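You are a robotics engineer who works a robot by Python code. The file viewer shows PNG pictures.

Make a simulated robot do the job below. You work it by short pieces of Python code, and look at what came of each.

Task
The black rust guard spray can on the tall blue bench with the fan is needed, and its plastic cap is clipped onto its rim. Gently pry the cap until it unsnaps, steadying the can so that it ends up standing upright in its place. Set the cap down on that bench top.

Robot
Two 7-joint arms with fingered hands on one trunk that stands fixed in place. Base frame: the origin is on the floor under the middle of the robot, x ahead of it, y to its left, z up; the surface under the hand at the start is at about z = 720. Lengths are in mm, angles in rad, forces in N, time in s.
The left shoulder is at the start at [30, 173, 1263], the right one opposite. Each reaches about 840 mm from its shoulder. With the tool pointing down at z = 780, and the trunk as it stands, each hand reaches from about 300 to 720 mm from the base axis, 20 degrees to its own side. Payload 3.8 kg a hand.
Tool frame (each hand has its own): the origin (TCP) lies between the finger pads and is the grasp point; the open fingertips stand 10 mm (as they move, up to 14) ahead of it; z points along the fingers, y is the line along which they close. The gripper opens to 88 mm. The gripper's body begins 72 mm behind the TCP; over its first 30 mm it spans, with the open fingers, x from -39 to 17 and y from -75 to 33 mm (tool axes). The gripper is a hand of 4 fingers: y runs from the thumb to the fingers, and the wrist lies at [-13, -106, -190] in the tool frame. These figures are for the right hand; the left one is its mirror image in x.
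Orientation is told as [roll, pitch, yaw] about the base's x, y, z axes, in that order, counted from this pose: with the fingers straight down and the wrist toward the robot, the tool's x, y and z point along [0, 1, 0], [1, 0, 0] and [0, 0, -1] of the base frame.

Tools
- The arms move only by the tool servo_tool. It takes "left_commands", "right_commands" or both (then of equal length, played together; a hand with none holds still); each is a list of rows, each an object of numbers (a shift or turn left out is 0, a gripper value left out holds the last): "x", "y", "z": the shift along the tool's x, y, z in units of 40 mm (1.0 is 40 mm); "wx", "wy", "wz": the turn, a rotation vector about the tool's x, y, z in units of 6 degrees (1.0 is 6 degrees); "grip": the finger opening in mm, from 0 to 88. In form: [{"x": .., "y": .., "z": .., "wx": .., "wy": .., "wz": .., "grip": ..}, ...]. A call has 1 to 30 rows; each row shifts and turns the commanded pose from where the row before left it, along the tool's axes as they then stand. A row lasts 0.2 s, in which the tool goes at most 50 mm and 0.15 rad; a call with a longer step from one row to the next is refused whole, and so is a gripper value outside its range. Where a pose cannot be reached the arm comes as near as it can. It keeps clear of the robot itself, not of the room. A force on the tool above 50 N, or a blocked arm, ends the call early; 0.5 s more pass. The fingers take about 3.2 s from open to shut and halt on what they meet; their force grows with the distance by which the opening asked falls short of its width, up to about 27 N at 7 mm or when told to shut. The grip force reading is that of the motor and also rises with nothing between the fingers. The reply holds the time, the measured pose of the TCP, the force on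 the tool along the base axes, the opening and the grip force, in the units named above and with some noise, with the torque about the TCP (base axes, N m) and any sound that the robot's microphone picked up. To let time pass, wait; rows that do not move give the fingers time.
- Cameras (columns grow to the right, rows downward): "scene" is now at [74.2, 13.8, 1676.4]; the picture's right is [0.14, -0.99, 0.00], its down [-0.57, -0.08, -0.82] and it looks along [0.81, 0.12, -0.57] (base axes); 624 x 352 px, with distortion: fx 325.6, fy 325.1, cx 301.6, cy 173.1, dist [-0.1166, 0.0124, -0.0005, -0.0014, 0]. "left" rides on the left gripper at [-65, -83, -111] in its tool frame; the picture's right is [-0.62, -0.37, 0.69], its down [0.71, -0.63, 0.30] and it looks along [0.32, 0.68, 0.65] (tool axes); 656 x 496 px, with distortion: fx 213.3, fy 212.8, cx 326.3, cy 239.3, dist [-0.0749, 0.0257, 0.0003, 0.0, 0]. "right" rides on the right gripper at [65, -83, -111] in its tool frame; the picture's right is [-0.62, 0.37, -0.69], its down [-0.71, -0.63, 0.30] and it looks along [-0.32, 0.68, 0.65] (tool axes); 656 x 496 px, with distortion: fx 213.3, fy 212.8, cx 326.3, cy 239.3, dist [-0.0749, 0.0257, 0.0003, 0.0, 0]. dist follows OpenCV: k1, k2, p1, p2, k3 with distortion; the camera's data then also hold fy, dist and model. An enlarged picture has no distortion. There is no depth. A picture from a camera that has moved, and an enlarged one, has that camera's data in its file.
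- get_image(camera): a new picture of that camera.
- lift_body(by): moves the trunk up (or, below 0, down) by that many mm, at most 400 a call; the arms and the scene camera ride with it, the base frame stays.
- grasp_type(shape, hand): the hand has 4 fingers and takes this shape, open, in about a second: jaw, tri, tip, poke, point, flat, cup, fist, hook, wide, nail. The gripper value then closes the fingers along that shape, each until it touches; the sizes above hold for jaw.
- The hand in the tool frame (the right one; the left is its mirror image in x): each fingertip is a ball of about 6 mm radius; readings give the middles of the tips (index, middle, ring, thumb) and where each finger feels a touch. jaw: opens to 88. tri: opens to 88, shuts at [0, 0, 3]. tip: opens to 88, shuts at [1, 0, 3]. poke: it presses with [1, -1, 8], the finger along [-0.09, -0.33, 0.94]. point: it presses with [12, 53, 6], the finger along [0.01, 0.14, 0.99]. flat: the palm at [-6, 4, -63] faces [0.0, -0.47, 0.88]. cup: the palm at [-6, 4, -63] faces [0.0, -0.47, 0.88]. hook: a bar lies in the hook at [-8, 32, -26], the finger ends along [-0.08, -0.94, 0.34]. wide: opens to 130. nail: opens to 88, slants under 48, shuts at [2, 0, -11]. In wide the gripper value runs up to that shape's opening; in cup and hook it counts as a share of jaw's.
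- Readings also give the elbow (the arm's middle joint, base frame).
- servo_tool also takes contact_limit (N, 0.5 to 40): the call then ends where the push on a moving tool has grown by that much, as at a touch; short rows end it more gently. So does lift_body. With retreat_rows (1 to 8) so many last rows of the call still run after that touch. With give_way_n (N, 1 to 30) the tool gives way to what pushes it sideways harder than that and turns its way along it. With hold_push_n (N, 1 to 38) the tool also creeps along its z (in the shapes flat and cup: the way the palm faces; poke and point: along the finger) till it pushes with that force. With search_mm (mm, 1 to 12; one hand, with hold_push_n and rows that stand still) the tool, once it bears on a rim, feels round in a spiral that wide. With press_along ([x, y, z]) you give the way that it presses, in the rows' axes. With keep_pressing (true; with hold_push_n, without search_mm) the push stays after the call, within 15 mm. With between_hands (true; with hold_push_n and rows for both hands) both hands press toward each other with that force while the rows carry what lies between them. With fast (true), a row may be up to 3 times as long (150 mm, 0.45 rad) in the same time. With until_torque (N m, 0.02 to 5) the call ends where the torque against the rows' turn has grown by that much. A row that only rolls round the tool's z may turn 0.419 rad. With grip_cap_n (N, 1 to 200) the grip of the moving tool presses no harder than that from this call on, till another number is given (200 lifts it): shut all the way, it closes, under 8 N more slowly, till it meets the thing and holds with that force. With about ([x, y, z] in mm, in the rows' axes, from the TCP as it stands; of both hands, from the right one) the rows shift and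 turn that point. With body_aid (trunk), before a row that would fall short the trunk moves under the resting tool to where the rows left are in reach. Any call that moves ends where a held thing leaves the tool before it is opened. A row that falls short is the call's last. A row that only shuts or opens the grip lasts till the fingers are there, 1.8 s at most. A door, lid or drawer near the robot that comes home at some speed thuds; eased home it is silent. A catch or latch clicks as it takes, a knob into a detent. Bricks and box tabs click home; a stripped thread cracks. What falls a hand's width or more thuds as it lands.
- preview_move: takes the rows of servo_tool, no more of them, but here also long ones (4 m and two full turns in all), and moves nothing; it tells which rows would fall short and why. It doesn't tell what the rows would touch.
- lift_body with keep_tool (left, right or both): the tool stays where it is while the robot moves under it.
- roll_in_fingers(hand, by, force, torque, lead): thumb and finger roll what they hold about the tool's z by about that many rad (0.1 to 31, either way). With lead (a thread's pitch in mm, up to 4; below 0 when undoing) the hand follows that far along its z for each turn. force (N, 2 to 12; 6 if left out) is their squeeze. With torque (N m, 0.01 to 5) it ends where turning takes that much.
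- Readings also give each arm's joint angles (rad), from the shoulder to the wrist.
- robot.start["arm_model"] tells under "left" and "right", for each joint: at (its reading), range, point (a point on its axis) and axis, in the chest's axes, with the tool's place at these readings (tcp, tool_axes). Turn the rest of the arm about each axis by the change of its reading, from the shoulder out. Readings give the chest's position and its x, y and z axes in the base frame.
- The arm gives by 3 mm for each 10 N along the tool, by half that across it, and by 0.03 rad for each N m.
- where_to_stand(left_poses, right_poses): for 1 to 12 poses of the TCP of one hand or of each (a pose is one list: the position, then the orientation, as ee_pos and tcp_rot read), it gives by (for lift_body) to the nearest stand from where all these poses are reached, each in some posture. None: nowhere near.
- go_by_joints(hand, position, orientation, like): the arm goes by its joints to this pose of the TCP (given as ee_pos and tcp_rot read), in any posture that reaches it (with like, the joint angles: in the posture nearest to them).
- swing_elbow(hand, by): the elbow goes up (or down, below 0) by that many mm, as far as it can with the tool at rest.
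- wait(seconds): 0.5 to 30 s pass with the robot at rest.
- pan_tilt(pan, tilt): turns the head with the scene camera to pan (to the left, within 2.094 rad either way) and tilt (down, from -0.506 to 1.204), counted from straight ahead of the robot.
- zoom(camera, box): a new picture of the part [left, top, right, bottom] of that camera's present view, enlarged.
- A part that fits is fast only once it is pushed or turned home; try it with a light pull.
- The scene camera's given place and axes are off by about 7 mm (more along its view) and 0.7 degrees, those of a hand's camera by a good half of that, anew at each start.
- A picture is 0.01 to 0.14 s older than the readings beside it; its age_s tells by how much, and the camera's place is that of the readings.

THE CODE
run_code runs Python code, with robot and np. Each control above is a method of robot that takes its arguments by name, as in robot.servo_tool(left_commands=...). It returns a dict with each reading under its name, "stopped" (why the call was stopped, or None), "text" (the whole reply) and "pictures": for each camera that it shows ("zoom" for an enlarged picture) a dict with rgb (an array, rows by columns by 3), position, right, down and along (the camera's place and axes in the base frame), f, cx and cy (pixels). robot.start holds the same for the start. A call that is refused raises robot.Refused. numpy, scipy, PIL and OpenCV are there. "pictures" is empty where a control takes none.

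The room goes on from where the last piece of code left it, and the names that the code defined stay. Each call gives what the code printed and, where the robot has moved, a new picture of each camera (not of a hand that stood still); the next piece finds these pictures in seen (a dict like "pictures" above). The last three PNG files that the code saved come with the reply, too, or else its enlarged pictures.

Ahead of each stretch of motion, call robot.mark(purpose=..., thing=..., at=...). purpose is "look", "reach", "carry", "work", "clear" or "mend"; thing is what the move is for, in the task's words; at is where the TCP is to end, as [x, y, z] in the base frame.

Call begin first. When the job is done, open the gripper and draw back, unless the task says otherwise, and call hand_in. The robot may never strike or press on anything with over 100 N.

Request:
begin()

```text
The code runs in /workdir/runs/start0.
time: 0.0
left_ee_pos: [544.1, 294.8, 1146.8]
left_tcp_rot: [0.0, 0.001, 0.0]
left_contact_force: [0.3, 0.6, 0.3]
left_torque: [-0.01, -0.01, 0.0]
left_width: 87.8
left_grasp_force: 0.1
left_shape: jaw
left_fingertips: [[-5.1, 48.6, 2.2], [9.3, 50.3, 3.1], [23.0, 50.4, 0.4], [-0.1, -49.9, 1.1]]
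left_joint angles: [0.148, 0.435, -0.115, 1.831, -0.442, 0.185, 0.052]
left_elbow: [193.7, 298.1, 1510.5]
right_ee_pos: [540.4, -234.3, 1096.9]
right_tcp_rot: [0.001, 0.0, -0.001]
right_contact_force: [1.1, 0.1, 0.0]
right_torque: [-0.01, -0.01, -0.02]
right_width: 87.4
right_grasp_force: 0.0
right_shape: jaw
right_fingertips: [[5.3, 48.9, 2.3], [-8.9, 50.1, 3.4], [-22.1, 49.8, 0.0], [0.4, -50.7, 0.9]]
right_joint angles: [-0.176, 0.578, -0.412, 1.929, -0.099, -0.019, -0.112]
right_elbow: [233.5, -237.8, 1508.1]
trunk travel left (down, up): [-269.0, 321.0]
chest position: [-0.2, 0.1, 1262.2]
chest axes: [[1.0, -0.0002, -0.0003], [0.0002, 1.0, 0.0], [0.0003, 0.0, 1.0]]
head pan, tilt: [0.145, 0.613]
at 0 s; pictures: scene, right, left
```

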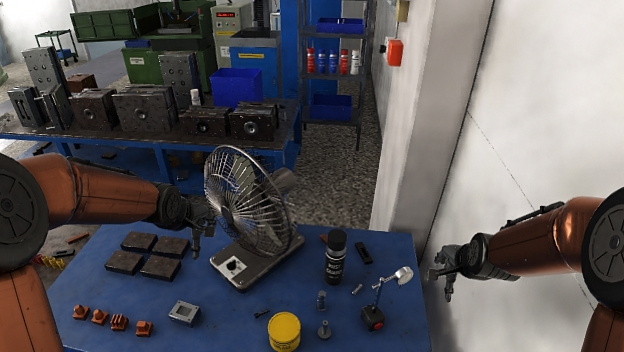

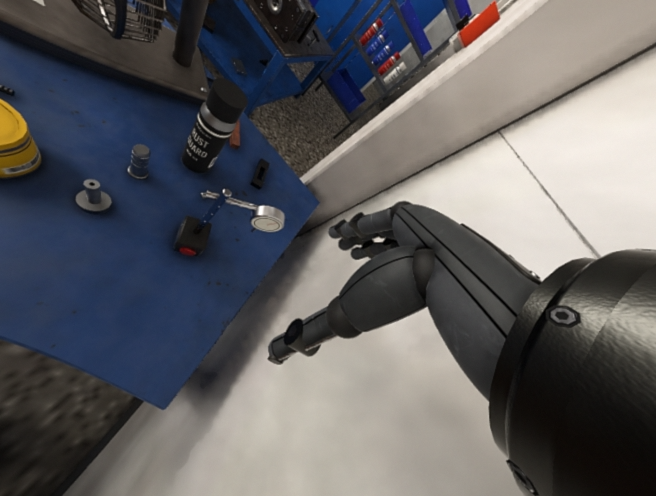

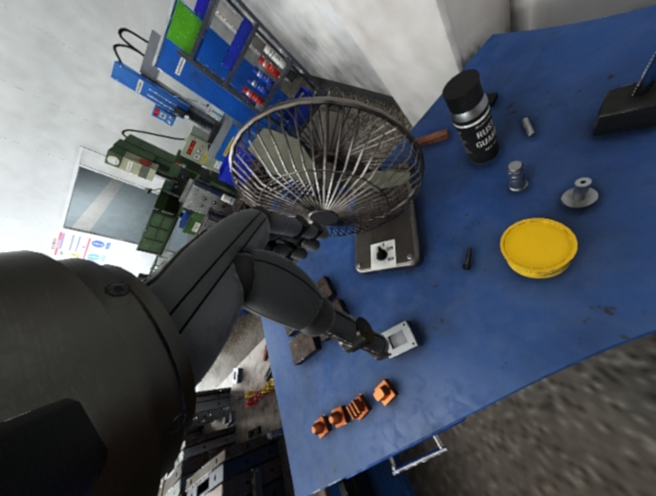

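```python
import pickle, json
from PIL import Image
print(robot.start.keys())
for k,v in robot.start['pictures'].items():
    print(k,{a:b for a,b in v.items() if a!='rgb'})
print(robot.start['arm_model'])
z1=robot.zoom(camera='scene',box=[280,210,400,300])
z2=robot.zoom(camera='scene',box=[180,130,480,352])
z3=robot.zoom(camera='right',box=[160,60,280,190])
for z in (z1,z2,z3):
    print({a:b for a,b in z['pictures']['zoom'].items() if a!='rgb'}, z['pictures']['zoom']['rgb'].shape)
```

```text
dict_keys(['stopped', 'text', 'time', 'left_ee_pos', 'left_tcp_rot', 'left_contact_force', 'left_torque', 'left_width', 'left_grasp_force', 'left_shape', 'left_fingertips', 'left_joint angles', 'left_elbow', 'right_ee_pos', 'right_tcp_rot', 'right_contact_force', 'right_torque', 'right_width', 'right_grasp_force', 'right_shape', 'right_fingertips', 'right_joint angles', 'right_elbow', 'trunk travel left (down, up)', 'chest position', 'chest axes', 'head pan, tilt', 'pictures', 'arm_model'])
scene {'position': array([  74.2,   13.8, 1676.4]), 'right': array([ 0.1446, -0.9895,  0.    ]), 'down': array([-0.5687, -0.0831, -0.8183]), 'along': array([ 0.8097,  0.1184, -0.5747]), 'f': 325.6, 'cx': 301.6, 'cy': 173.1, 'fy': 325.1, 'dist': array([-0.1166,  0.0124, -0.0005, -0.0014,  0.    ]), 'model': 'radial', 'age_s': 0.052}
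right {'position': array([ 457.3, -168.6, 1207.1]), 'right': array([ 0.3687, -0.6196,  0.6929]), 'down': array([-0.6307, -0.7144, -0.3032]), 'along': array([ 0.6829, -0.3251, -0.6542]), 'f': 213.3, 'cx': 326.3, 'cy': 239.3, 'fy': 212.8, 'dist': array([-0.0749,  0.0257,  0.0003,  0.    ,  0.    ]), 'model': 'radial', 'age_s': 0.046}
left {'position': array([ 460. ,  227.9, 1258.9]), 'right': array([-0.3685, -0.6202, -0.6924]), 'down': array([-0.6289,  0.7149, -0.3057]), 'along': array([ 0.6846,  0.3227, -0.6535]), 'f': 213.3, 'cx': 326.3, 'cy': 239.3, 'fy': 212.8, 'dist': array([-0.0749,  0.0257,  0.0003,  0.    ,  0.    ]), 'model': 'radial', 'age_s': 0.049}
{'left': {'at': [0.14835, 0.43424, -0.11467, 1.8305, -0.44087, 0.18483, 0.05201], 'range': [[-2.25147, 2.25147], [-1.46608, 2.05949], [-2.56563, 2.56563], [0.03491, 2.56563], [-2.86234, 2.86234], [-2.00713, 2.00713], [-3.00197, 3.00197]], 'point': [[29.7, 119.2, -148.3], [29.6, 173.4, 0.3], [69.8, 209.1, 80.6], [194.7, 295.7, 251.3], [287.3, 308.2, 211.2], [436.7, 306.3, 74.8], [478.9, 306.3, 18.9]], 'axis': [[-0.0003, 0.3429, 0.9394], [-0.1477, 0.9291, -0.3392], [-0.4159, -0.3695, -0.831], [-0.2495, 0.9251, -0.2864], [-0.7384, 0.0096, 0.6743], [0.0418, 0.9986, 0.0315], [-0.6022, 0.0, 0.7983]], 'slides': [False, False, False, False, False, False, False], 'tcp': [542.7, 293.7, -115.0], 'tool_axes': [[0.0002, 1.0, 0.0001], [1.0, -0.0002, 0.0005], [0.0005, 0.0001, -1.0]]}, 'right': {'at': [-0.17663, 0.57701, -0.41137, 1.92859, -0.09913, -0.01972, -0.11205], 'range': [[-2.25147, 2.25147], [-1.46608, 2.05949], [-2.56563, 2.56563], [0.03491, 2.56563], [-2.86234, 2.86234], [-2.00713, 2.00713], [-3.00197, 3.00197]], 'point': [[29.7, -119.2, -148.3], [29.6, -173.5, 0.3], [81.5, -192.6, 79.6], [232.0, -239.7, 244.9], [316.0, -246.9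, 188.1], [434.6, -246.5, 24.2], [476.8, -246.5, -31.7]], 'axis': [[0.0003, 0.3429, -0.9394], [-0.1758, 0.9248, 0.3375], [0.5368, -0.1974, 0.8203], [0.1688, 0.9777, 0.1248], [0.5863, 0.0021, -0.8101], [0.0895, 0.9937, 0.0674], [0.602, -0.0001, -0.7985]], 'slides': [False, False, False, False, False, False, False], 'tcp': [540.6, -233.9, -165.6], 'tool_axes': [[0.0002, 1.0, 0.0001], [1.0, -0.0002, 0.0003], [0.0003, 0.0001, -1.0]]}}
{'position': array([  74.2,   13.8, 1676.4]), 'right': array([ 0.1446, -0.9895,  0.    ]), 'down': array([-0.5687, -0.0831, -0.8183]), 'along': array([ 0.8097,  0.1184, -0.5747]), 'f': 1211.3, 'cx': 163.7, 'cy': -138.0, 'age_s': 0.052} (350, 624, 3)
{'position': array([  74.2,   13.8, 1676.4]), 'right': array([ 0.1446, -0.9895,  0.    ]), 'down': array([-0.5687, -0.0831, -0.8183]), 'along': array([ 0.8097,  0.1184, -0.5747]), 'f': 475.7, 'cx': 263.9, 'cy': 65.6, 'age_s': 0.052} (350, 624, 3)
{'position': array([ 457.3, -168.6, 1207.1]), 'right': array([ 0.3687, -0.6196,  0.6929]), 'down': array([-0.6307, -0.7144, -0.3032]), 'along': array([ 0.6829, -0.3251, -0.6542]), 'f': 761.6, 'cx': 725.4, 'cy': 679.5, 'age_s': 0.046} (502, 656, 3)
at 0 s; pictures: 002_zoom.png, 003_zoom.png, 004_zoom.png
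```

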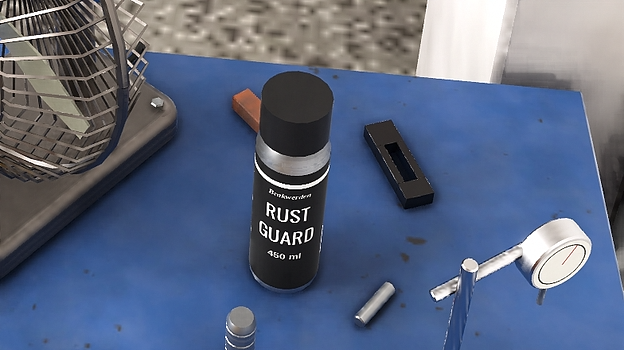

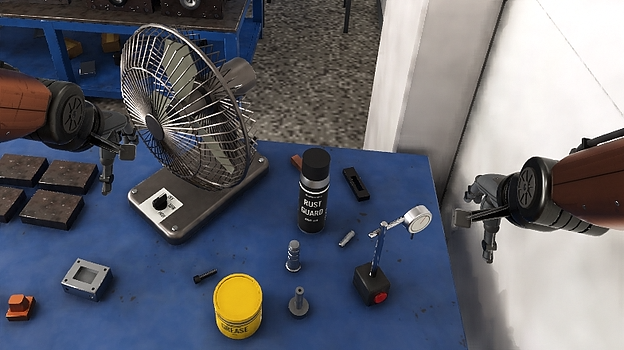

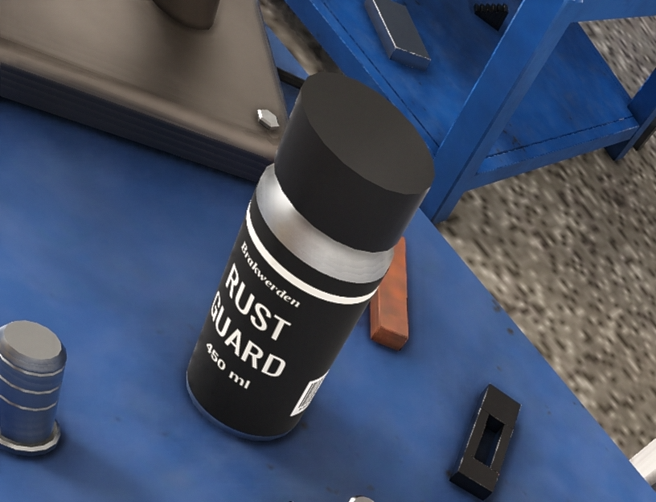

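```python
import cv2
Z={}
Z['s1']=z1['pictures']['zoom'];Z['s2']=z2['pictures']['zoom'];Z['r1']=z3['pictures']['zoom']
Z['l1']=robot.zoom(camera='left',box=[410,55,530,175])['pictures']['zoom']
Z['s3']=robot.zoom(camera='scene',box=[305,222,367,292])['pictures']['zoom']
Z['l2']=robot.zoom(camera='left',box=[380,20,656,300])['pictures']['zoom']
for k in ['l1','s3','l2']:
    print({a:b for a,b in Z[k].items() if a!='rgb'}, Z[k]['rgb'].shape)
S=robot.start['pictures']
def ray(c,u,v):
    if 'dist' in c:
        K=np.array([[c['f'],0,c['cx']],[0,c['fy'],c['cy']],[0,0,1]])
        p=cv2.undistortPointsIter(np.array([[[u,v]]],float),K,np.array(c['dist']),None,None,(3,100,1e-9))[0,0]
    else:
        p=[(u-c['cx'])/c['f'],(v-c['cy'])/c['f']]
    d=p[0]*np.array(c['right'])+p[1]*np.array(c['down'])+np.array(c['along'])
    return np.array(c['position'],float),d/np.linalg.norm(d)
def proj(c,P):
    P=np.atleast_2d(np.array(P,float))-c['position']
    x=P@c['right']/(P@c['along']);y=P@c['down']/(P@c['along'])
    if 'dist' in c:
        k1,k2,p1,p2,k3=c['dist'];r2=x*x+y*y
        s=1+k1*r2+k2*r2*r2
        x,y=x*s+2*p1*x*y+p2*(r2+2*x*x),y*s+p1*(r2+2*y*y)+2*p2*x*y
        return np.c_[x*c['f']+c['cx'],y*c['fy']+c['cy']]
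    return np.c_[x*c['f']+c['cx'],y*c['f']+c['cy']]
def tri(*obs):
    A=np.zeros((3,3));b=np.zeros(3);R=[ray(*o) for o in obs]
    for o,d in R:
        M=np.eye(3)-np.outer(d,d);A+=M;b+=M@o
    p=np.linalg.solve(A,b)
    return p.round(1),[round(float(np.linalg.norm(np.cross(p-o,d))),1) for o,d in R]
def onz(c,u,v,z):
    o,d=ray(c,u,v);return (o+d*(z-o[2])/d[2]).round(1)
```

```text
{'position': array([ 460. ,  227.9, 1258.9]), 'right': array([-0.3685, -0.6202, -0.6924]), 'down': array([-0.6289,  0.7149, -0.3057]), 'along': array([ 0.6846,  0.3227, -0.6535]), 'f': 823.5, 'cx': -252.6, 'cy': 754.9, 'age_s': 0.049} (502, 656, 3)
{'position': array([  74.2,   13.8, 1676.4]), 'right': array([ 0.1446, -0.9895,  0.    ]), 'down': array([-0.5687, -0.0831, -0.8183]), 'along': array([ 0.8097,  0.1184, -0.5747]), 'f': 1569.0, 'cx': 142.4, 'cy': -236.6, 'age_s': 0.052} (350, 624, 3)
{'position': array([ 460. ,  227.9, 1258.9]), 'right': array([-0.3685, -0.6202, -0.6924]), 'down': array([-0.6289,  0.7149, -0.3057]), 'along': array([ 0.6846,  0.3227, -0.6535]), 'f': 361.1, 'cx': 10.3, 'cy': 393.5, 'age_s': 0.049} (502, 656, 3)
at 0 s; pictures: 005_zoom.png, 006_zoom.png, 007_zoom.png
```

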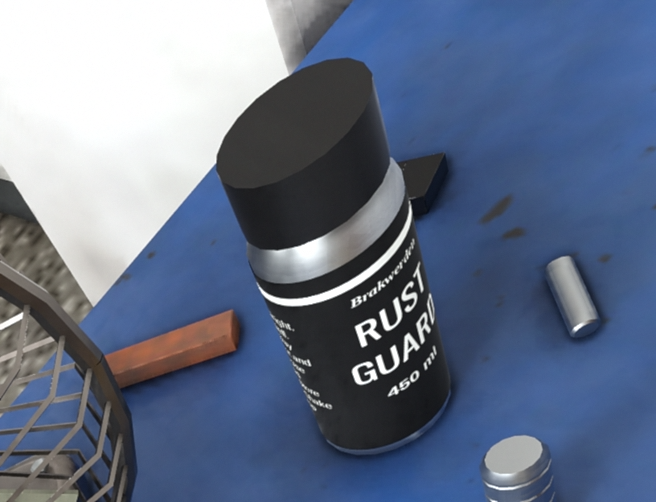

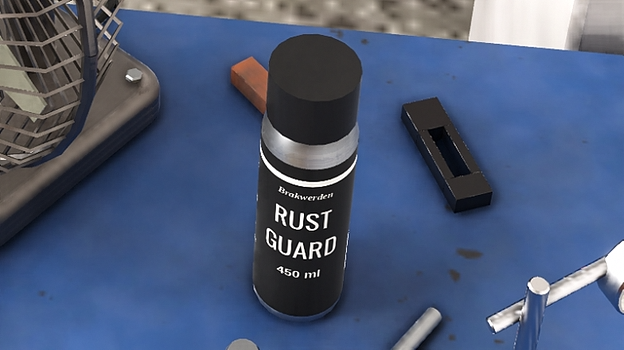

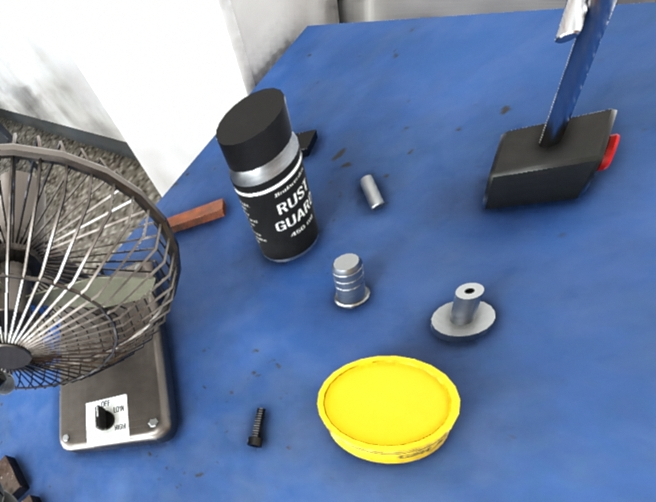

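```python
print('cap top',tri((Z['s3'],315,67),(Z['r1'],367,133),(Z['l1'],294,123)))
print('piston top',tri((Z['s1'],240,319),(Z['r1'],30,340),(Z['l1'],513,454)))
print('stain',tri((Z['s3'],469,253),(Z['l1'],497,210)))
print('stain2',tri((Z['s3'],454,275),(Z['l1'],514,233)))
print('bench corner far right',tri((Z['s1'],581,92),(Z['l2'],308,26),(S['right'],319,203)))
print('flange top',tri((Z['s2'],299,290),(Z['l2'],470,290),(S['right'],92,184)))
print('grease top',tri((Z['s2'],237.5,297),(Z['l2'],388,401)))
print('fan bolt',tri((Z['s3'],134,74),(Z['r1'],268,117)))
print('red btn',tri((Z['s2'],380,298),(Z['l2'],611,152),(S['right'],188,251)))
print('dial',tri((Z['s2'],418,221),(S['right'],267,219)))
print('post top',tri((Z['s2'],384,224),(S['right'],227,192)))
print('fan hub',tri((S['scene'],226,214),(S['left'],322,217)))
print('red stick near end',tri((Z['r1'],391,340),(Z['l1'],235,325)))
```

```text
cap top (array([791.7,   1.6, 942.2]), [5.7, 3.4, 2.9])
piston top (array([679. ,  32.5, 798.5]), [7.0, 2.7, 4.7])
stain (array([ 825.6, -115. ,  738.3]), [2.3, 2.3])
stain2 (array([ 805.5, -104.1,  738.4]), [2.8, 2.8])
bench corner far right (array([1049.9, -301.4,  730. ]), [6.1, 1.1, 5.5])
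flange top (array([586.9,  13.9, 788.9]), [6.1, 4.0, 2.6])
grease top (array([549.8, 129.6, 804.1]), [5.5, 5.5])
fan bolt (array([968. , 150.3, 736.1]), [3.7, 3.7])
red btn (array([ 616.3, -146.6,  750.3]), [5.3, 2.2, 3.7])
dial (array([ 704.2, -201. ,  888.4]), [1.8, 1.8])
post top (array([ 659.9, -127.9,  921.8]), [0.5, 0.5])
fan hub (array([ 698.7,  312.4, 1070.9]), [4.0, 4.0])
red stick near end (array([921.9, -15.2, 731.8]), [1.1, 1.1])
at 0 s; pictures: none, as the robot has not moved
```

```python
Z['sf']=robot.zoom(camera='scene',box=[180,135,330,300])['pictures']['zoom']
Z['lf']=robot.zoom(camera='left',box=[215,80,440,280])['pictures']['zoom']
Z['rd']=robot.zoom(camera='right',box=[60,0,330,270])['pictures']['zoom']
def save(k,name,s=2,pts=None,c=None):
    c=c if c is not None else Z[k]
    im=cv2.resize(np.array(c['rgb']),None,fx=s,fy=s,interpolation=cv2.INTER_CUBIC)
    if pts is not None:
        for P in pts:
            for u,v in proj(c,P):
                if abs(u)<5000 and abs(v)<5000: cv2.circle(im,(int(round((u+.5)*s-.5)),int(round((v+.5)*s-.5))),1,(0,255,0),-1)
    Image.fromarray(im).save(name)
save('sf','a.png');save('lf','b.png');save('rd','c.png')
```

```text
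at 0 s; pictures: a.png, b.png, c.png
```

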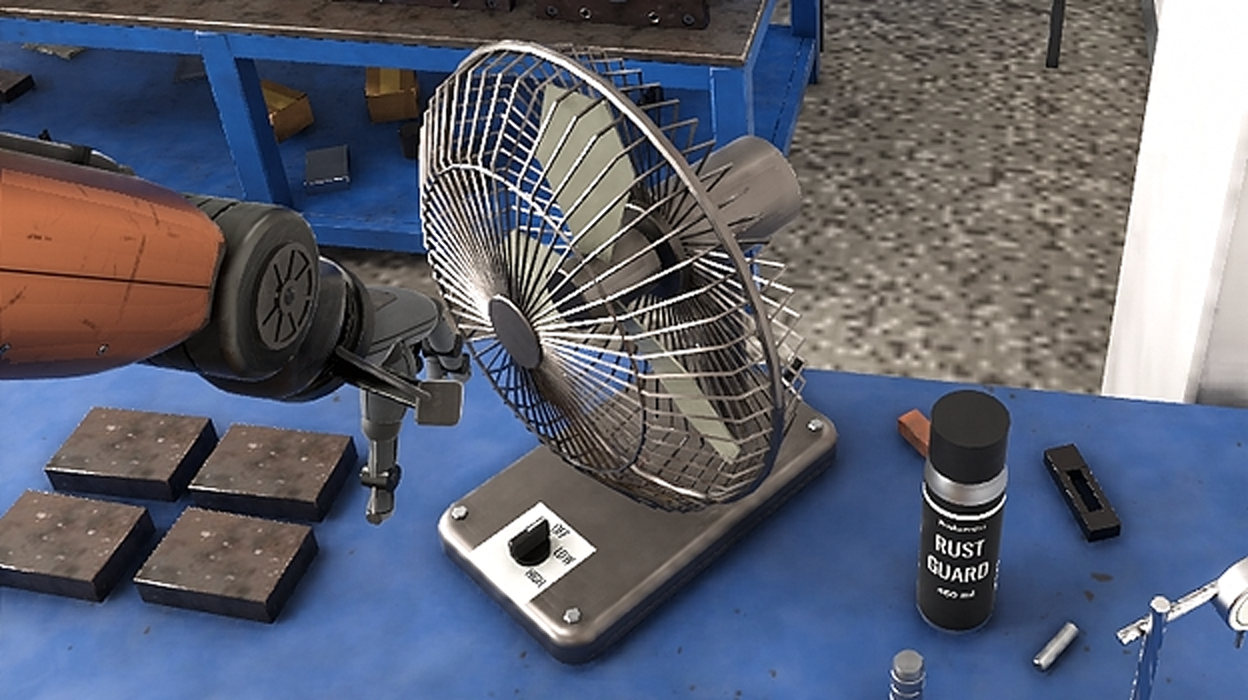

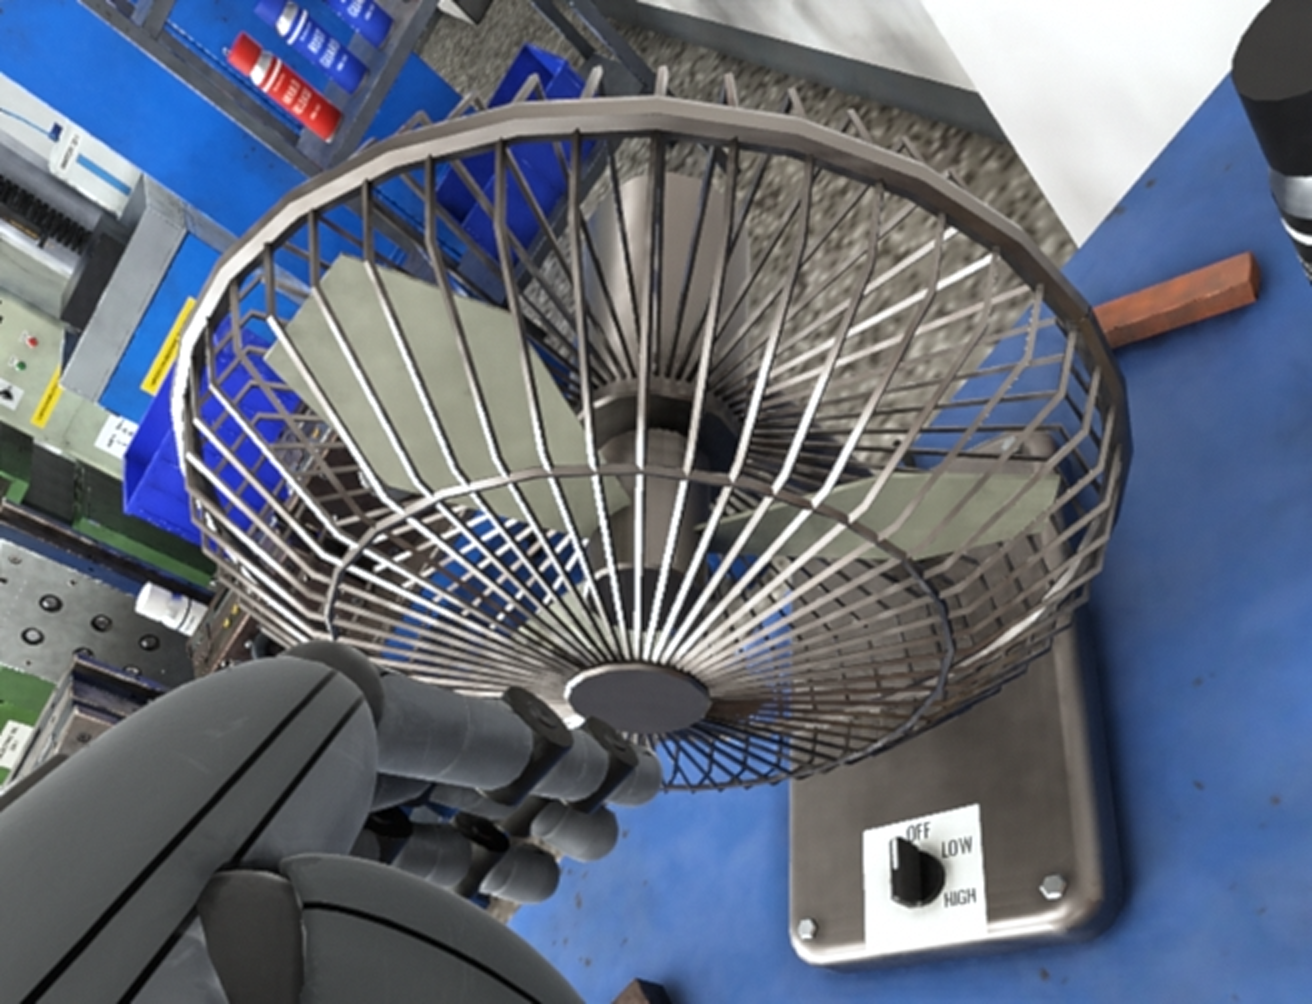

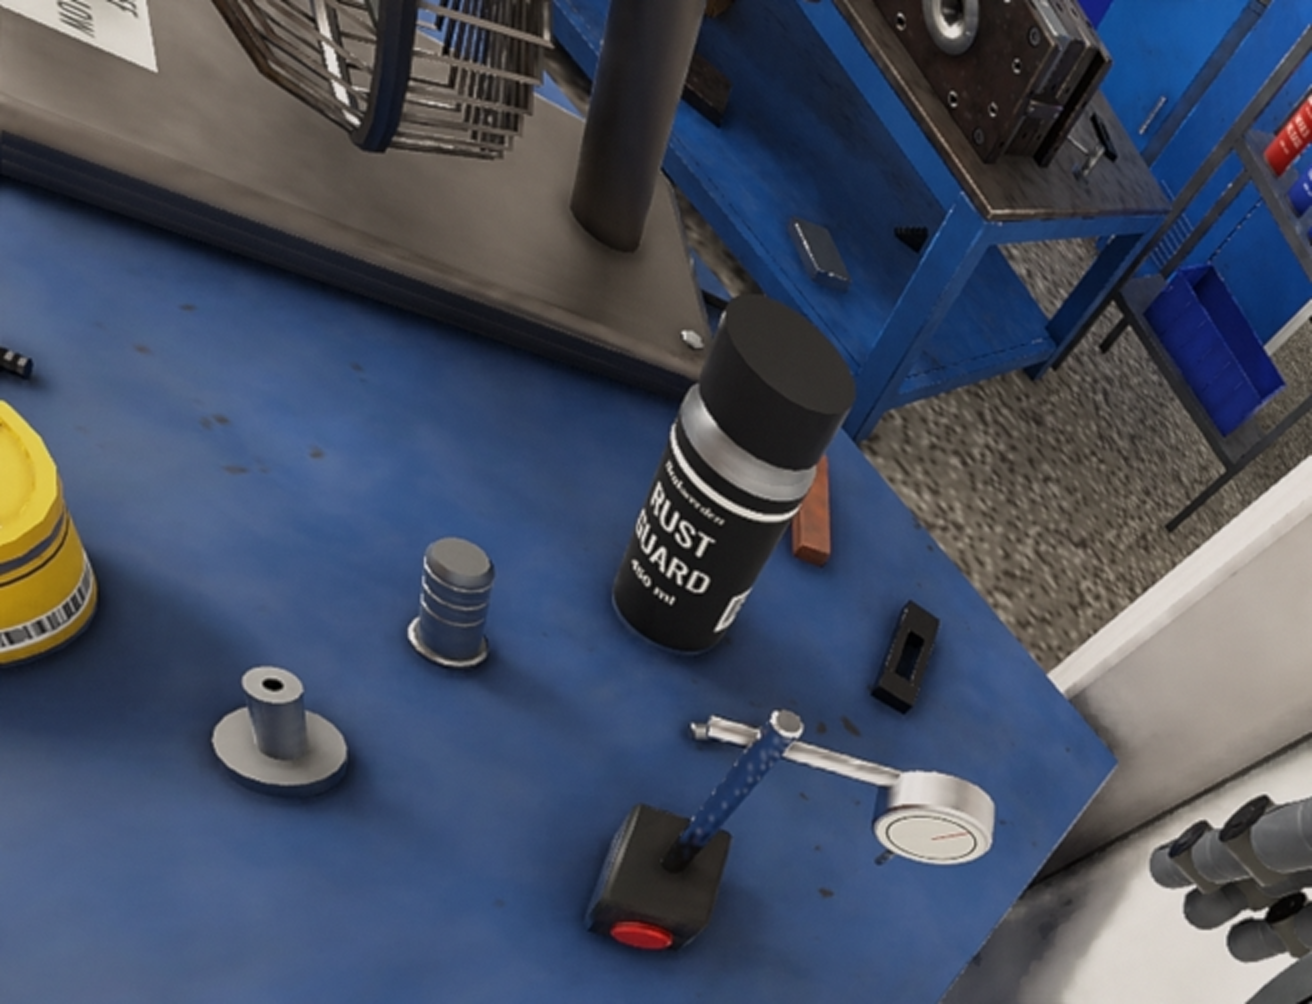

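```python
from scipy.optimize import least_squares
from scipy.spatial.transform import Rotation as Rot
Z['S']=S['scene'];Z['L']=S['left'];Z['R']=S['right']
def h(k,u,v): return (k,(u+.5)/2-.5,(v+.5)/2-.5)
OB={
'captop':[('s3',315,67),('r1',367,133),('l1',294,123)],
'piston':[('s1',240,319),('r1',30,340),('l1',513,454)],
'st1':[('s3',469,253),('l1',497,210),h('rd',851,726)],
'st2':[('s3',454,275),('l1',514,233),h('rd',822,727)],
'corner':[('s1',581,92),('l2',308,26),h('rd',1117,765)],
'flange':[('s2',299,290),('l2',470,290),h('rd',272,684)],
'bolt':[('s3',134,74),('r1',268,117)],
'bolt2':[h('sf',572,615),h('lf',1052,886)],
'bolt3':[h('sf',459,512),h('lf',807,928)],
'red':[('s2',380,298),('l2',611,152),h('rd',642,935)],
'post':[('s3',539,286),h('rd',786,724)],
'dial':[('s1',561,266),h('rd',932,838)],
'rodend':[('s3',491,325),h('rd',697,730)],
'hub':[h('sf',514,332),h('lf',640,702)],
'lbl':[h('sf',596,548),h('lf',978,804),h('rd',157,70)],
}
names=list(OB)
def cam(k,x):
    i={'s':0,'r':1,'l':2}[k[0].lower()]
    c=dict(Z[k]);R=Rot.from_rotvec(x[6*i+3:6*i+6])
    c['position']=c['position']+x[6*i:6*i+3]
    for a in('right','down','along'):c[a]=R.apply(np.array(c[a]))
    return c
P0=np.array([tri(*[(Z[k],u,v) for k,u,v in OB[n]])[0] for n in names])
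def res(x):
    r=[]
    for j,n in enumerate(names):
        P=x[18+3*j:21+3*j]
        for k,u,v in OB[n]:
            c=cam(k,x);r+=list((proj(c,P)[0]-[u,v])/1.0)
    zt=x[-1]
    for n in('st1','st2','corner'): r.append((x[18+3*names.index(n)+2]-zt)/.5)
    for i,(a,b) in enumerate([(5,.008),(2.5,.0045),(2.5,.0045)]):
        r+=list(x[6*i:6*i+3]/a)+list(x[6*i+3:6*i+6]/b)
    r.append((zt-720)/6)
    return np.array(r)
sol=least_squares(res,np.r_[np.zeros(18),P0.ravel(),725]);XB=sol.x
print(sol.cost,XB[:18].reshape(3,6).round(4),XB[-1])
for j,n in enumerate(names):print(n,XB[18+3*j:21+3*j].round(1))
C={k:cam(k,XB) for k in Z}
# fan ring
ring={'sf':[(510,42),(560,55),(620,95),(680,160),(740,255),(778,360),(782,430),(760,485),(720,503),(470,60),(435,100)],
'lf':[(660,105),(500,115),(350,170),(230,260),(180,390),(850,140),(1000,220),(1100,330),(1128,450)]}
def rr(p):
    n=np.array([np.cos(p[3])*np.cos(p[4]),np.sin(p[3])*np.cos(p[4]),np.sin(p[4])]);r=[]
    for k in ring:
        for u,v in ring[k]:
            o,d=ray(C[k],u/2,v/2);t=(p[:3]-o)@n/(d@n);r.append(np.linalg.norm(o+t*d-p[:3])-p[5])
    return r
s=least_squares(rr,[770,260,1060,-.6,0,170]);print(s.x.round(2),s.cost);FAN=s.x
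```

```text
18.852179720391703 [[-1.2135e+00 -8.2550e-01 -5.9563e+00 -3.4000e-03 -7.3000e-03 -9.5000e-03]
 [ 1.8972e+00 -7.8470e-01  9.0220e-01  2.0000e-04  3.6000e-03 -2.4000e-03]
 [-1.5938e+00  9.9130e-01  9.2370e-01 -4.0000e-04 -1.0000e-04  2.9000e-03]] 718.0597525310368
captop [795.4  -2.6 940. ]
piston [681.3  28.9 797.8]
st1 [ 843.3 -128.6  718. ]
st2 [ 822.6 -117.4  718.1]
corner [1065.5 -313.5  718. ]
flange [588.   10.5 789.3]
bolt [951.7 135.5 755.6]
bolt2 [720.9 302.6 749.4]
bolt3 [816.3 434.1 741.9]
red [ 617.7 -151.1  748. ]
post [ 644.9 -132.7  942.7]
dial [ 680.2 -206.6  910.1]
rodend [ 637.6 -110.6  911.8]
hub [798.2 346.5 980.9]
lbl [787.5 301.5 750.6]
[ 8.5578e+02  3.0155e+02  9.8459e+02 -5.8000e-01 -2.0000e-02  2.0399e+02] 20.449984076150553
at 0 s; pictures: none, as the robot has not moved
```

```python
def circ(x,y,z,r,n=60):
    a=np.linspace(0,2*np.pi,n,endpoint=False);return np.c_[x+r*np.cos(a),y+r*np.sin(a),np.full(n,z)]
rings={
'top':{'s3':[(268,66),(315,34),(362,68),(315,101)],'r1':[(302,92),(325,72),(434,170),(405,194),(390,100),(340,163)],'l1':[(217,160),(250,188),(345,58),(373,82),(270,88),(330,158)]},
'capb':{'s3':[(311,144),(280,134),(343,136)],'r1':[(370,252),(320,232),(283,195)],'l1':[(275,249),(330,232),(375,193)]},
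'sh':{'s3':[(309,171),(275,159),(345,160)],'r1':[(355,283),(305,260),(268,222)],'l1':[(285,285),(340,265),(390,222)]},
'bot':{'s3':[(298,322),(265,308),(330,312)],'r1':[(255,441),(215,428),(190,400)],'l1':[(360,455),(410,441),(443,412)]}}
def rr(p):
    r=[]
    for i,n in enumerate(rings):
        for k in rings[n]:
            for u,v in rings[n][k]:
                o,d=ray(C[k],u,v);q=o+d*(p[2+2*i]-o[2])/d[2];r.append(np.hypot(*(q[:2]-p[:2]))-p[3+2*i])
    r.append((p[3]-p[5])*2);r.append((p[8]-719)*1);r.append((p[7]-p[9])*1)
    return r
s=least_squares(rr,[795,-3,940,30,895,30,875,33,720,33]);print(s.x.round(1),s.cost);CAN=s.x
pts=[circ(CAN[0],CAN[1],CAN[2+2*i],CAN[3+2*i]) for i in range(4)]
save('s3','a.png',pts=pts,c=C['s3']);save('r1','b.png',pts=pts,c=C['r1']);save('l1','c.png',pts=pts,c=C['l1'])
print('near corner',onz(C['R'],163,408,719),onz(C['R'],0,338,719),onz(C['L'],656,332,719),onz(C['L'],450,428,719))
def vline(obs):
    A=[];b=[]
    for k,u,v in obs:
        o,d=ray(C[k],u,v);n=np.array([-d[1],d[0]]);n/=np.linalg.norm(n);A.append(n);b.append(n@o[:2])
    return np.linalg.lstsq(np.array(A),np.array(b),rcond=None)[0]
print('wall/pillar',vline([('S',425,250),('S',495,5),('R',650,50),('R',400,187)]))
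print('wall floor',onz(C['R'],65,494,0),onz(C['R'],140,405,0))
print('dialbase',[onz(C['rd'],u/2,v/2,719) for u,v in [(587,925),(680,950)]])
print('grease',tri((C['s2'],237.5,297),(C['l2'],388,401)))
```

```text
[798.2  -2.9 938.3  30.2 899.1  30.1 879.3  32.8 719.3  32.2] 25.846228469465487
near corner [ 409.3 -309.7  719. ] [408.5 -90.1 719. ] [409.  131.7 719. ] [406.4 471.2 719. ]
wall/pillar [1015.27630658 -369.40561233]
wall floor [ 116. -441.    0.] [ 316.2 -435.5    0. ]
dialbase [array([ 614.5, -128. ,  719. ]), array([ 636.1, -169.8,  719. ])]
grease (array([554.3, 125.1, 796.3]), [0.4, 0.4])
at 0 s; pictures: a.png, b.png, c.png
```

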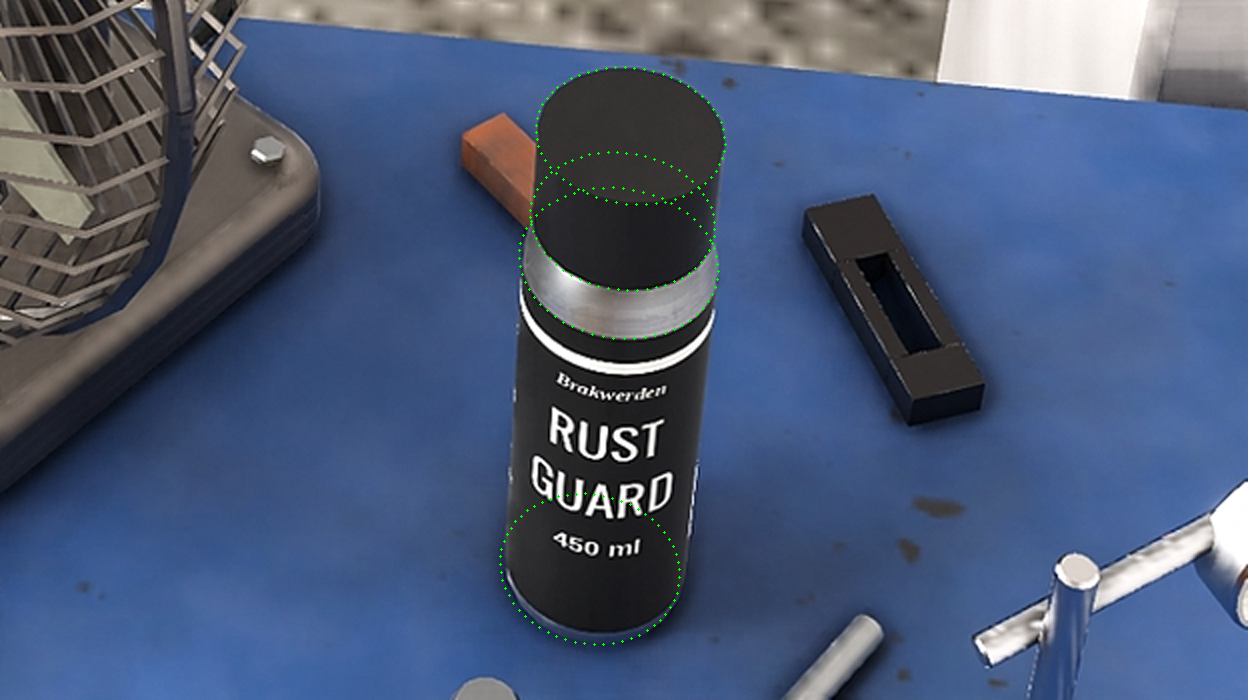

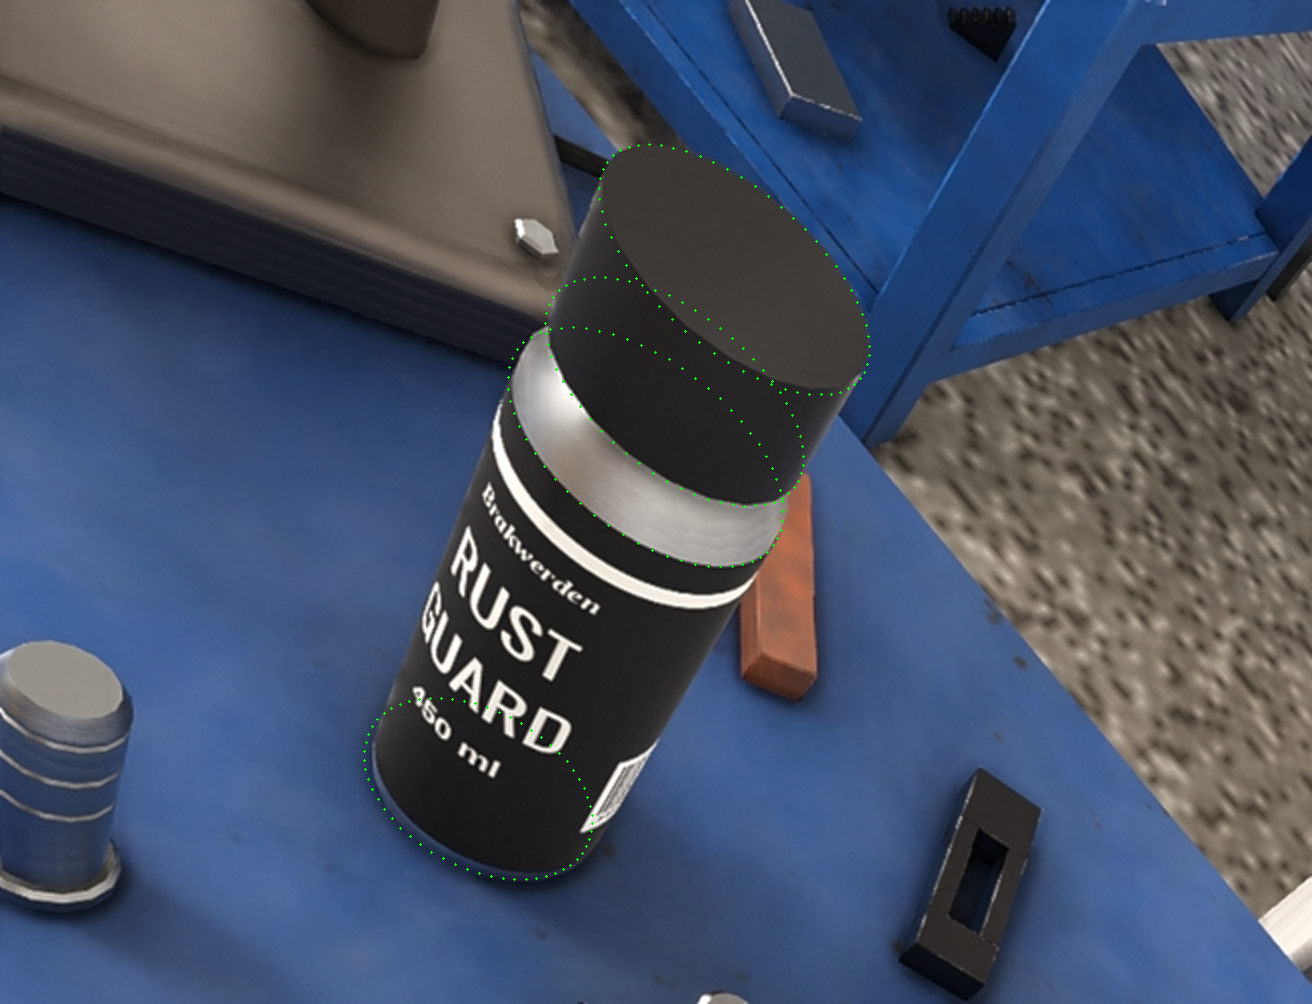

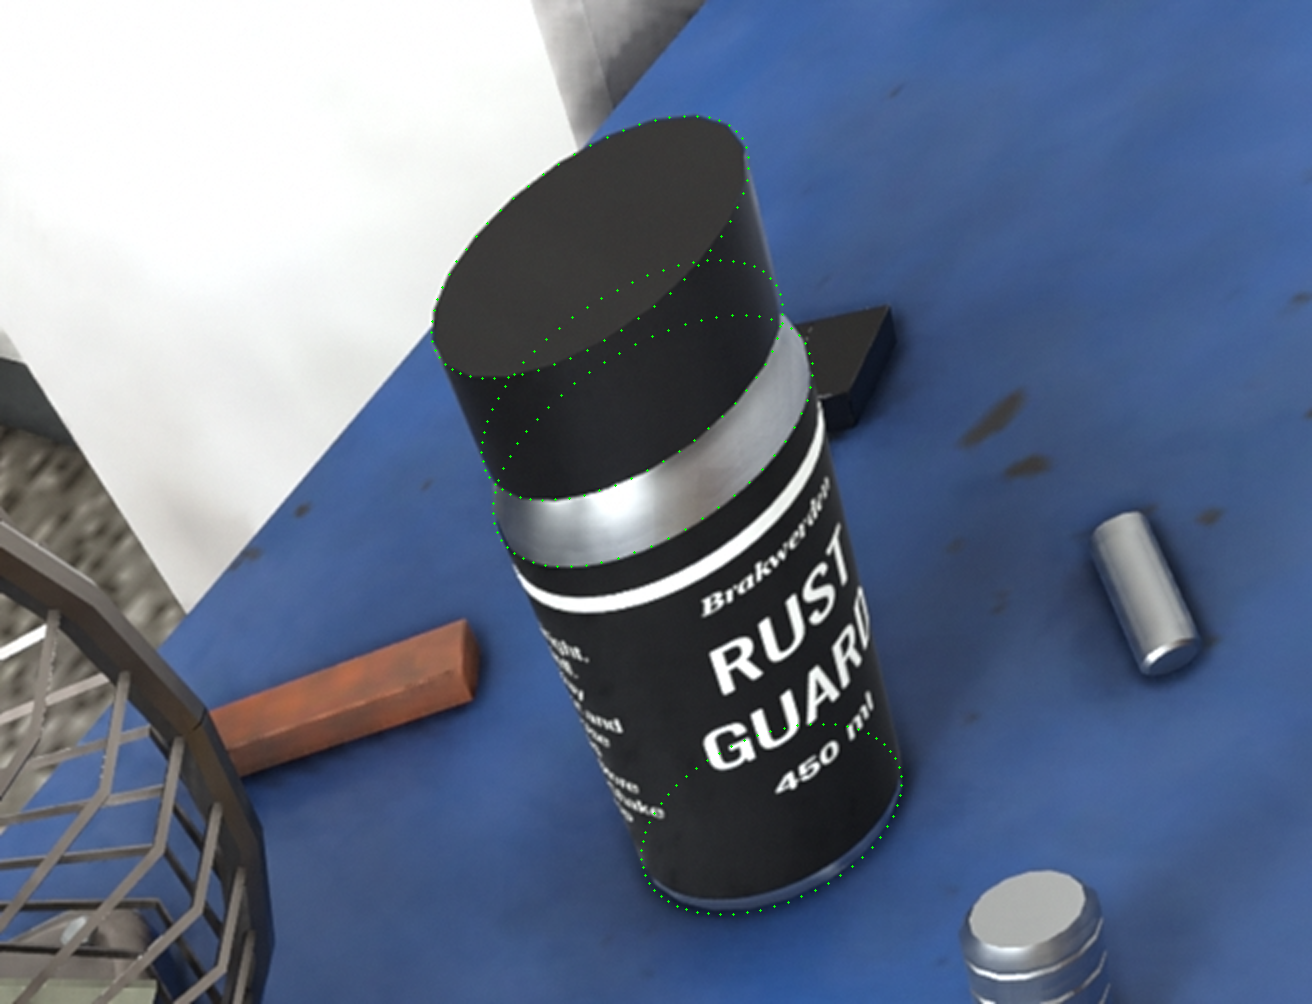

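```python
R0=np.array([[0,1,0],[1,0,0],[0,0,-1.]]).T
def rpy2R(r): return Rot.from_euler('xyz',r).as_matrix()@R0
def R2rpy(R): return Rot.from_matrix(R@R0.T).as_euler('xyz')
def side(hand,psi,th):
    psi,th=np.radians([psi,th])
    z=np.array([np.cos(th)*np.cos(psi),np.cos(th)*np.sin(psi),-np.sin(th)])
    y=np.array([np.sin(psi),-np.cos(psi),0])*(1 if hand=='right' else -1)
    return np.c_[np.cross(y,z),y,z]
AM=robot.start['arm_model']
def fk(hand,q,chest):
    m=AM[hand];R=np.eye(3);t=np.zeros(3);pts=[]
    for i in range(7):
        p=np.array(m['point'][i]);a=np.array(m['axis'][i]);pts.append(R@p+t+chest)
        Ri=Rot.from_rotvec(a/np.linalg.norm(a)*(q[i]-m['at'][i])).as_matrix()
        t=t+R@(p-Ri@p);R=R@Ri
    return R@np.array(m['tcp'])+t+chest,R@np.array(m['tool_axes']).T,np.array(pts)
def ik(hand,p,R,q0,chest):
    lo,hi=np.array(AM[hand]['range']).T
    def f(q):
        a,b,_=fk(hand,q,chest)
        return np.r_[a-p,200*Rot.from_matrix(b@R.T).as_rotvec(),3*(q-q0)]
    s=least_squares(f,np.clip(q0,lo+.03,hi-.03),bounds=(lo+.02,hi-.02));return s.x,np.linalg.norm(s.fun[:6])
def seg(a,b,r0,r1=None,n=6):
    r1=r0 if r1 is None else r1
    return np.c_[np.linspace(a,b,n),np.linspace(r0,r1,n)]
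HS=np.vstack([seg([0,-50,1],[0,-42,-50],8,13),seg([0,-42,-50],[-3,-30,-90],14,20),
 *[np.vstack([seg([x,50,2],[x,54,-22],8,9,3),seg([x,54,-22],[x*1.2,22,-58],9,12,4)]) for x in(8,-9,-25)],
 seg([0,15,-66],[0,-30,-105],18,22),seg([-22,15,-66],[-22,-30,-105],18,22),
 seg([-13,-62,-132],[-13,-106,-190],42,52),seg([65,-83,-111],[30,-90,-150],17,10,4)])
def hs(hand,p,R):
    s=HS.copy()
    if hand=='left':s[:,0]*=-1
    return np.c_[s[:,:3]@R.T+p,s[:,3]]
def dist(A,B): return (np.linalg.norm(A[:,None,:3]-B[None,:,:3],axis=2)-A[:,None,3]-B[None,:,3]).min()
n=np.array([np.cos(FAN[3]),np.sin(FAN[3]),0]);e=np.array([-n[1],n[0],0]);a=np.linspace(0,2*np.pi,80)
def fr(off,r): return np.c_[FAN[:3]+off*n+r*(np.outer(np.cos(a),e)+np.outer(np.sin(a),[0,0,1])),np.full(80,5)]
OBS={'fan':np.vstack([fr(0,204),fr(55,195),fr(-35,185),fr(-65,120),fr(-72,40)]),
'dial':np.vstack([seg([645,-135,770],[645,-133,940],8,n=14),seg([637,-110,912],[680,-207,910],8,n=10),[[682,-205,910,32]],[[645,-140,748,42]]]),
'piston':seg([681,29,725],[681,29,785],19),'flange':seg([588,10,725],[588,10,780],25,14),
'grease':np.c_[np.vstack([circ(554,125,788,40,16),circ(554,125,788,15,6)]),np.full(22,10)]}
chest=np.array([0,0,1262.2-255])
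def wr(hand,p,R): return p+R@np.array([-13 if hand=='right' else 13,-106,-190])
for psi in(-50,-60,-70):
  for th in(12,20,28):
    p=np.array([797,-3,825.]);R=side('left',psi,th);H=hs('left',p,R)
    print('L',psi,th,round(np.linalg.norm(wr('left',p,R)-chest-[30,173,0])),{k:round(dist(H,o)) for k,o in OBS.items()},[round(dist(H,hs('right',np.array([797,-3,927.]),side('right',a1,b1)))) for a1,b1 in[(45,35),(55,35),(55,45),(65,40)]])
for psi in(45,55,65,75):
  for th in(30,40,50):
    p=np.array([797,-3,927.]);R=side('right',psi,th);H=hs('right',p,R)
    print('R',psi,th,round(np.linalg.norm(wr('right',p,R)-chest-[30,-173,0])),{k:round(dist(H,o)) for k,o in OBS.items()})
for hand in('left','right'):
    q=np.array(AM[hand]['at']);
    for e4 in(.035,.3,.5,.7):
        q[3]=e4;P=fk(hand,q,chest)[2];print(hand,e4,np.linalg.norm(P[5]-P[1]))
```

```text
L -50 12 594 {'fan': 75, 'dial': 106, 'piston': 3, 'flange': 30, 'grease': 7} [40, 54, 57, 55]
L -50 20 592 {'fan': 72, 'dial': 100, 'piston': 18, 'flange': 48, 'grease': 33} [24, 38, 43, 42]
L -50 28 594 {'fan': 69, 'dial': 95, 'piston': 33, 'flange': 67, 'grease': 60} [12, 23, 28, 29]
L -60 12 605 {'fan': 68, 'dial': 124, 'piston': 14, 'flange': 57, 'grease': 5} [54, 54, 55, 53]
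L -60 20 602 {'fan': 64, 'dial': 120, 'piston': 26, 'flange': 70, 'grease': 31} [38, 41, 43, 42]
L -60 28 603 {'fan': 58, 'dial': 112, 'piston': 39, 'flange': 84, 'grease': 57} [23, 28, 31, 31]
L -70 12 624 {'fan': 48, 'dial': 126, 'piston': 29, 'flange': 86, 'grease': 14} [54, 53, 53, 53]
L -70 20 620 {'fan': 41, 'dial': 126, 'piston': 39, 'flange': 95, 'grease': 37} [41, 42, 43, 42]
L -70 28 619 {'fan': 36, 'dial': 126, 'piston': 50, 'flange': 106, 'grease': 61} [28, 31, 32, 32]
R 45 30 584 {'fan': 75, 'dial': 48, 'piston': 136, 'flange': 167, 'grease': 199}
R 45 40 600 {'fan': 75, 'dial': 68, 'piston': 136, 'flange': 187, 'grease': 215}
R 45 50 620 {'fan': 75, 'dial': 89, 'piston': 136, 'flange': 206, 'grease': 215}
R 55 30 589 {'fan': 83, 'dial': 26, 'piston': 133, 'flange': 177, 'grease': 213}
R 55 40 602 {'fan': 84, 'dial': 52, 'piston': 133, 'flange': 195, 'grease': 213}
R 55 50 619 {'fan': 84, 'dial': 77, 'piston': 133, 'flange': 202, 'grease': 213}
R 65 30 602 {'fan': 92, 'dial': 11, 'piston': 132, 'flange': 190, 'grease': 213}
R 65 40 611 {'fan': 92, 'dial': 40, 'piston': 132, 'flange': 198, 'grease': 213}
R 65 50 625 {'fan': 92, 'dial': 67, 'piston': 131, 'flange': 198, 'grease': 213}
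R 75 30 621 {'fan': 100, 'dial': 9, 'piston': 131, 'flange': 196, 'grease': 214}
R 75 40 627 {'fan': 101, 'dial': 36, 'piston': 131, 'flange': 196, 'grease': 214}
R 75 50 637 {'fan': 101, 'dial': 63, 'piston': 131, 'flange': 195, 'grease': 214}
left 0.035 621.1763031437293
left 0.3 623.6846384025849
left 0.5 618.3445790157504
left 0.7 606.8362587282467
right 0.035 621.0648381365057
right 0.3 623.5819087453687
right 0.5 618.2496322392349
right 0.7 606.7500327038788
at 0 s; pictures: none, as the robot has not moved
```

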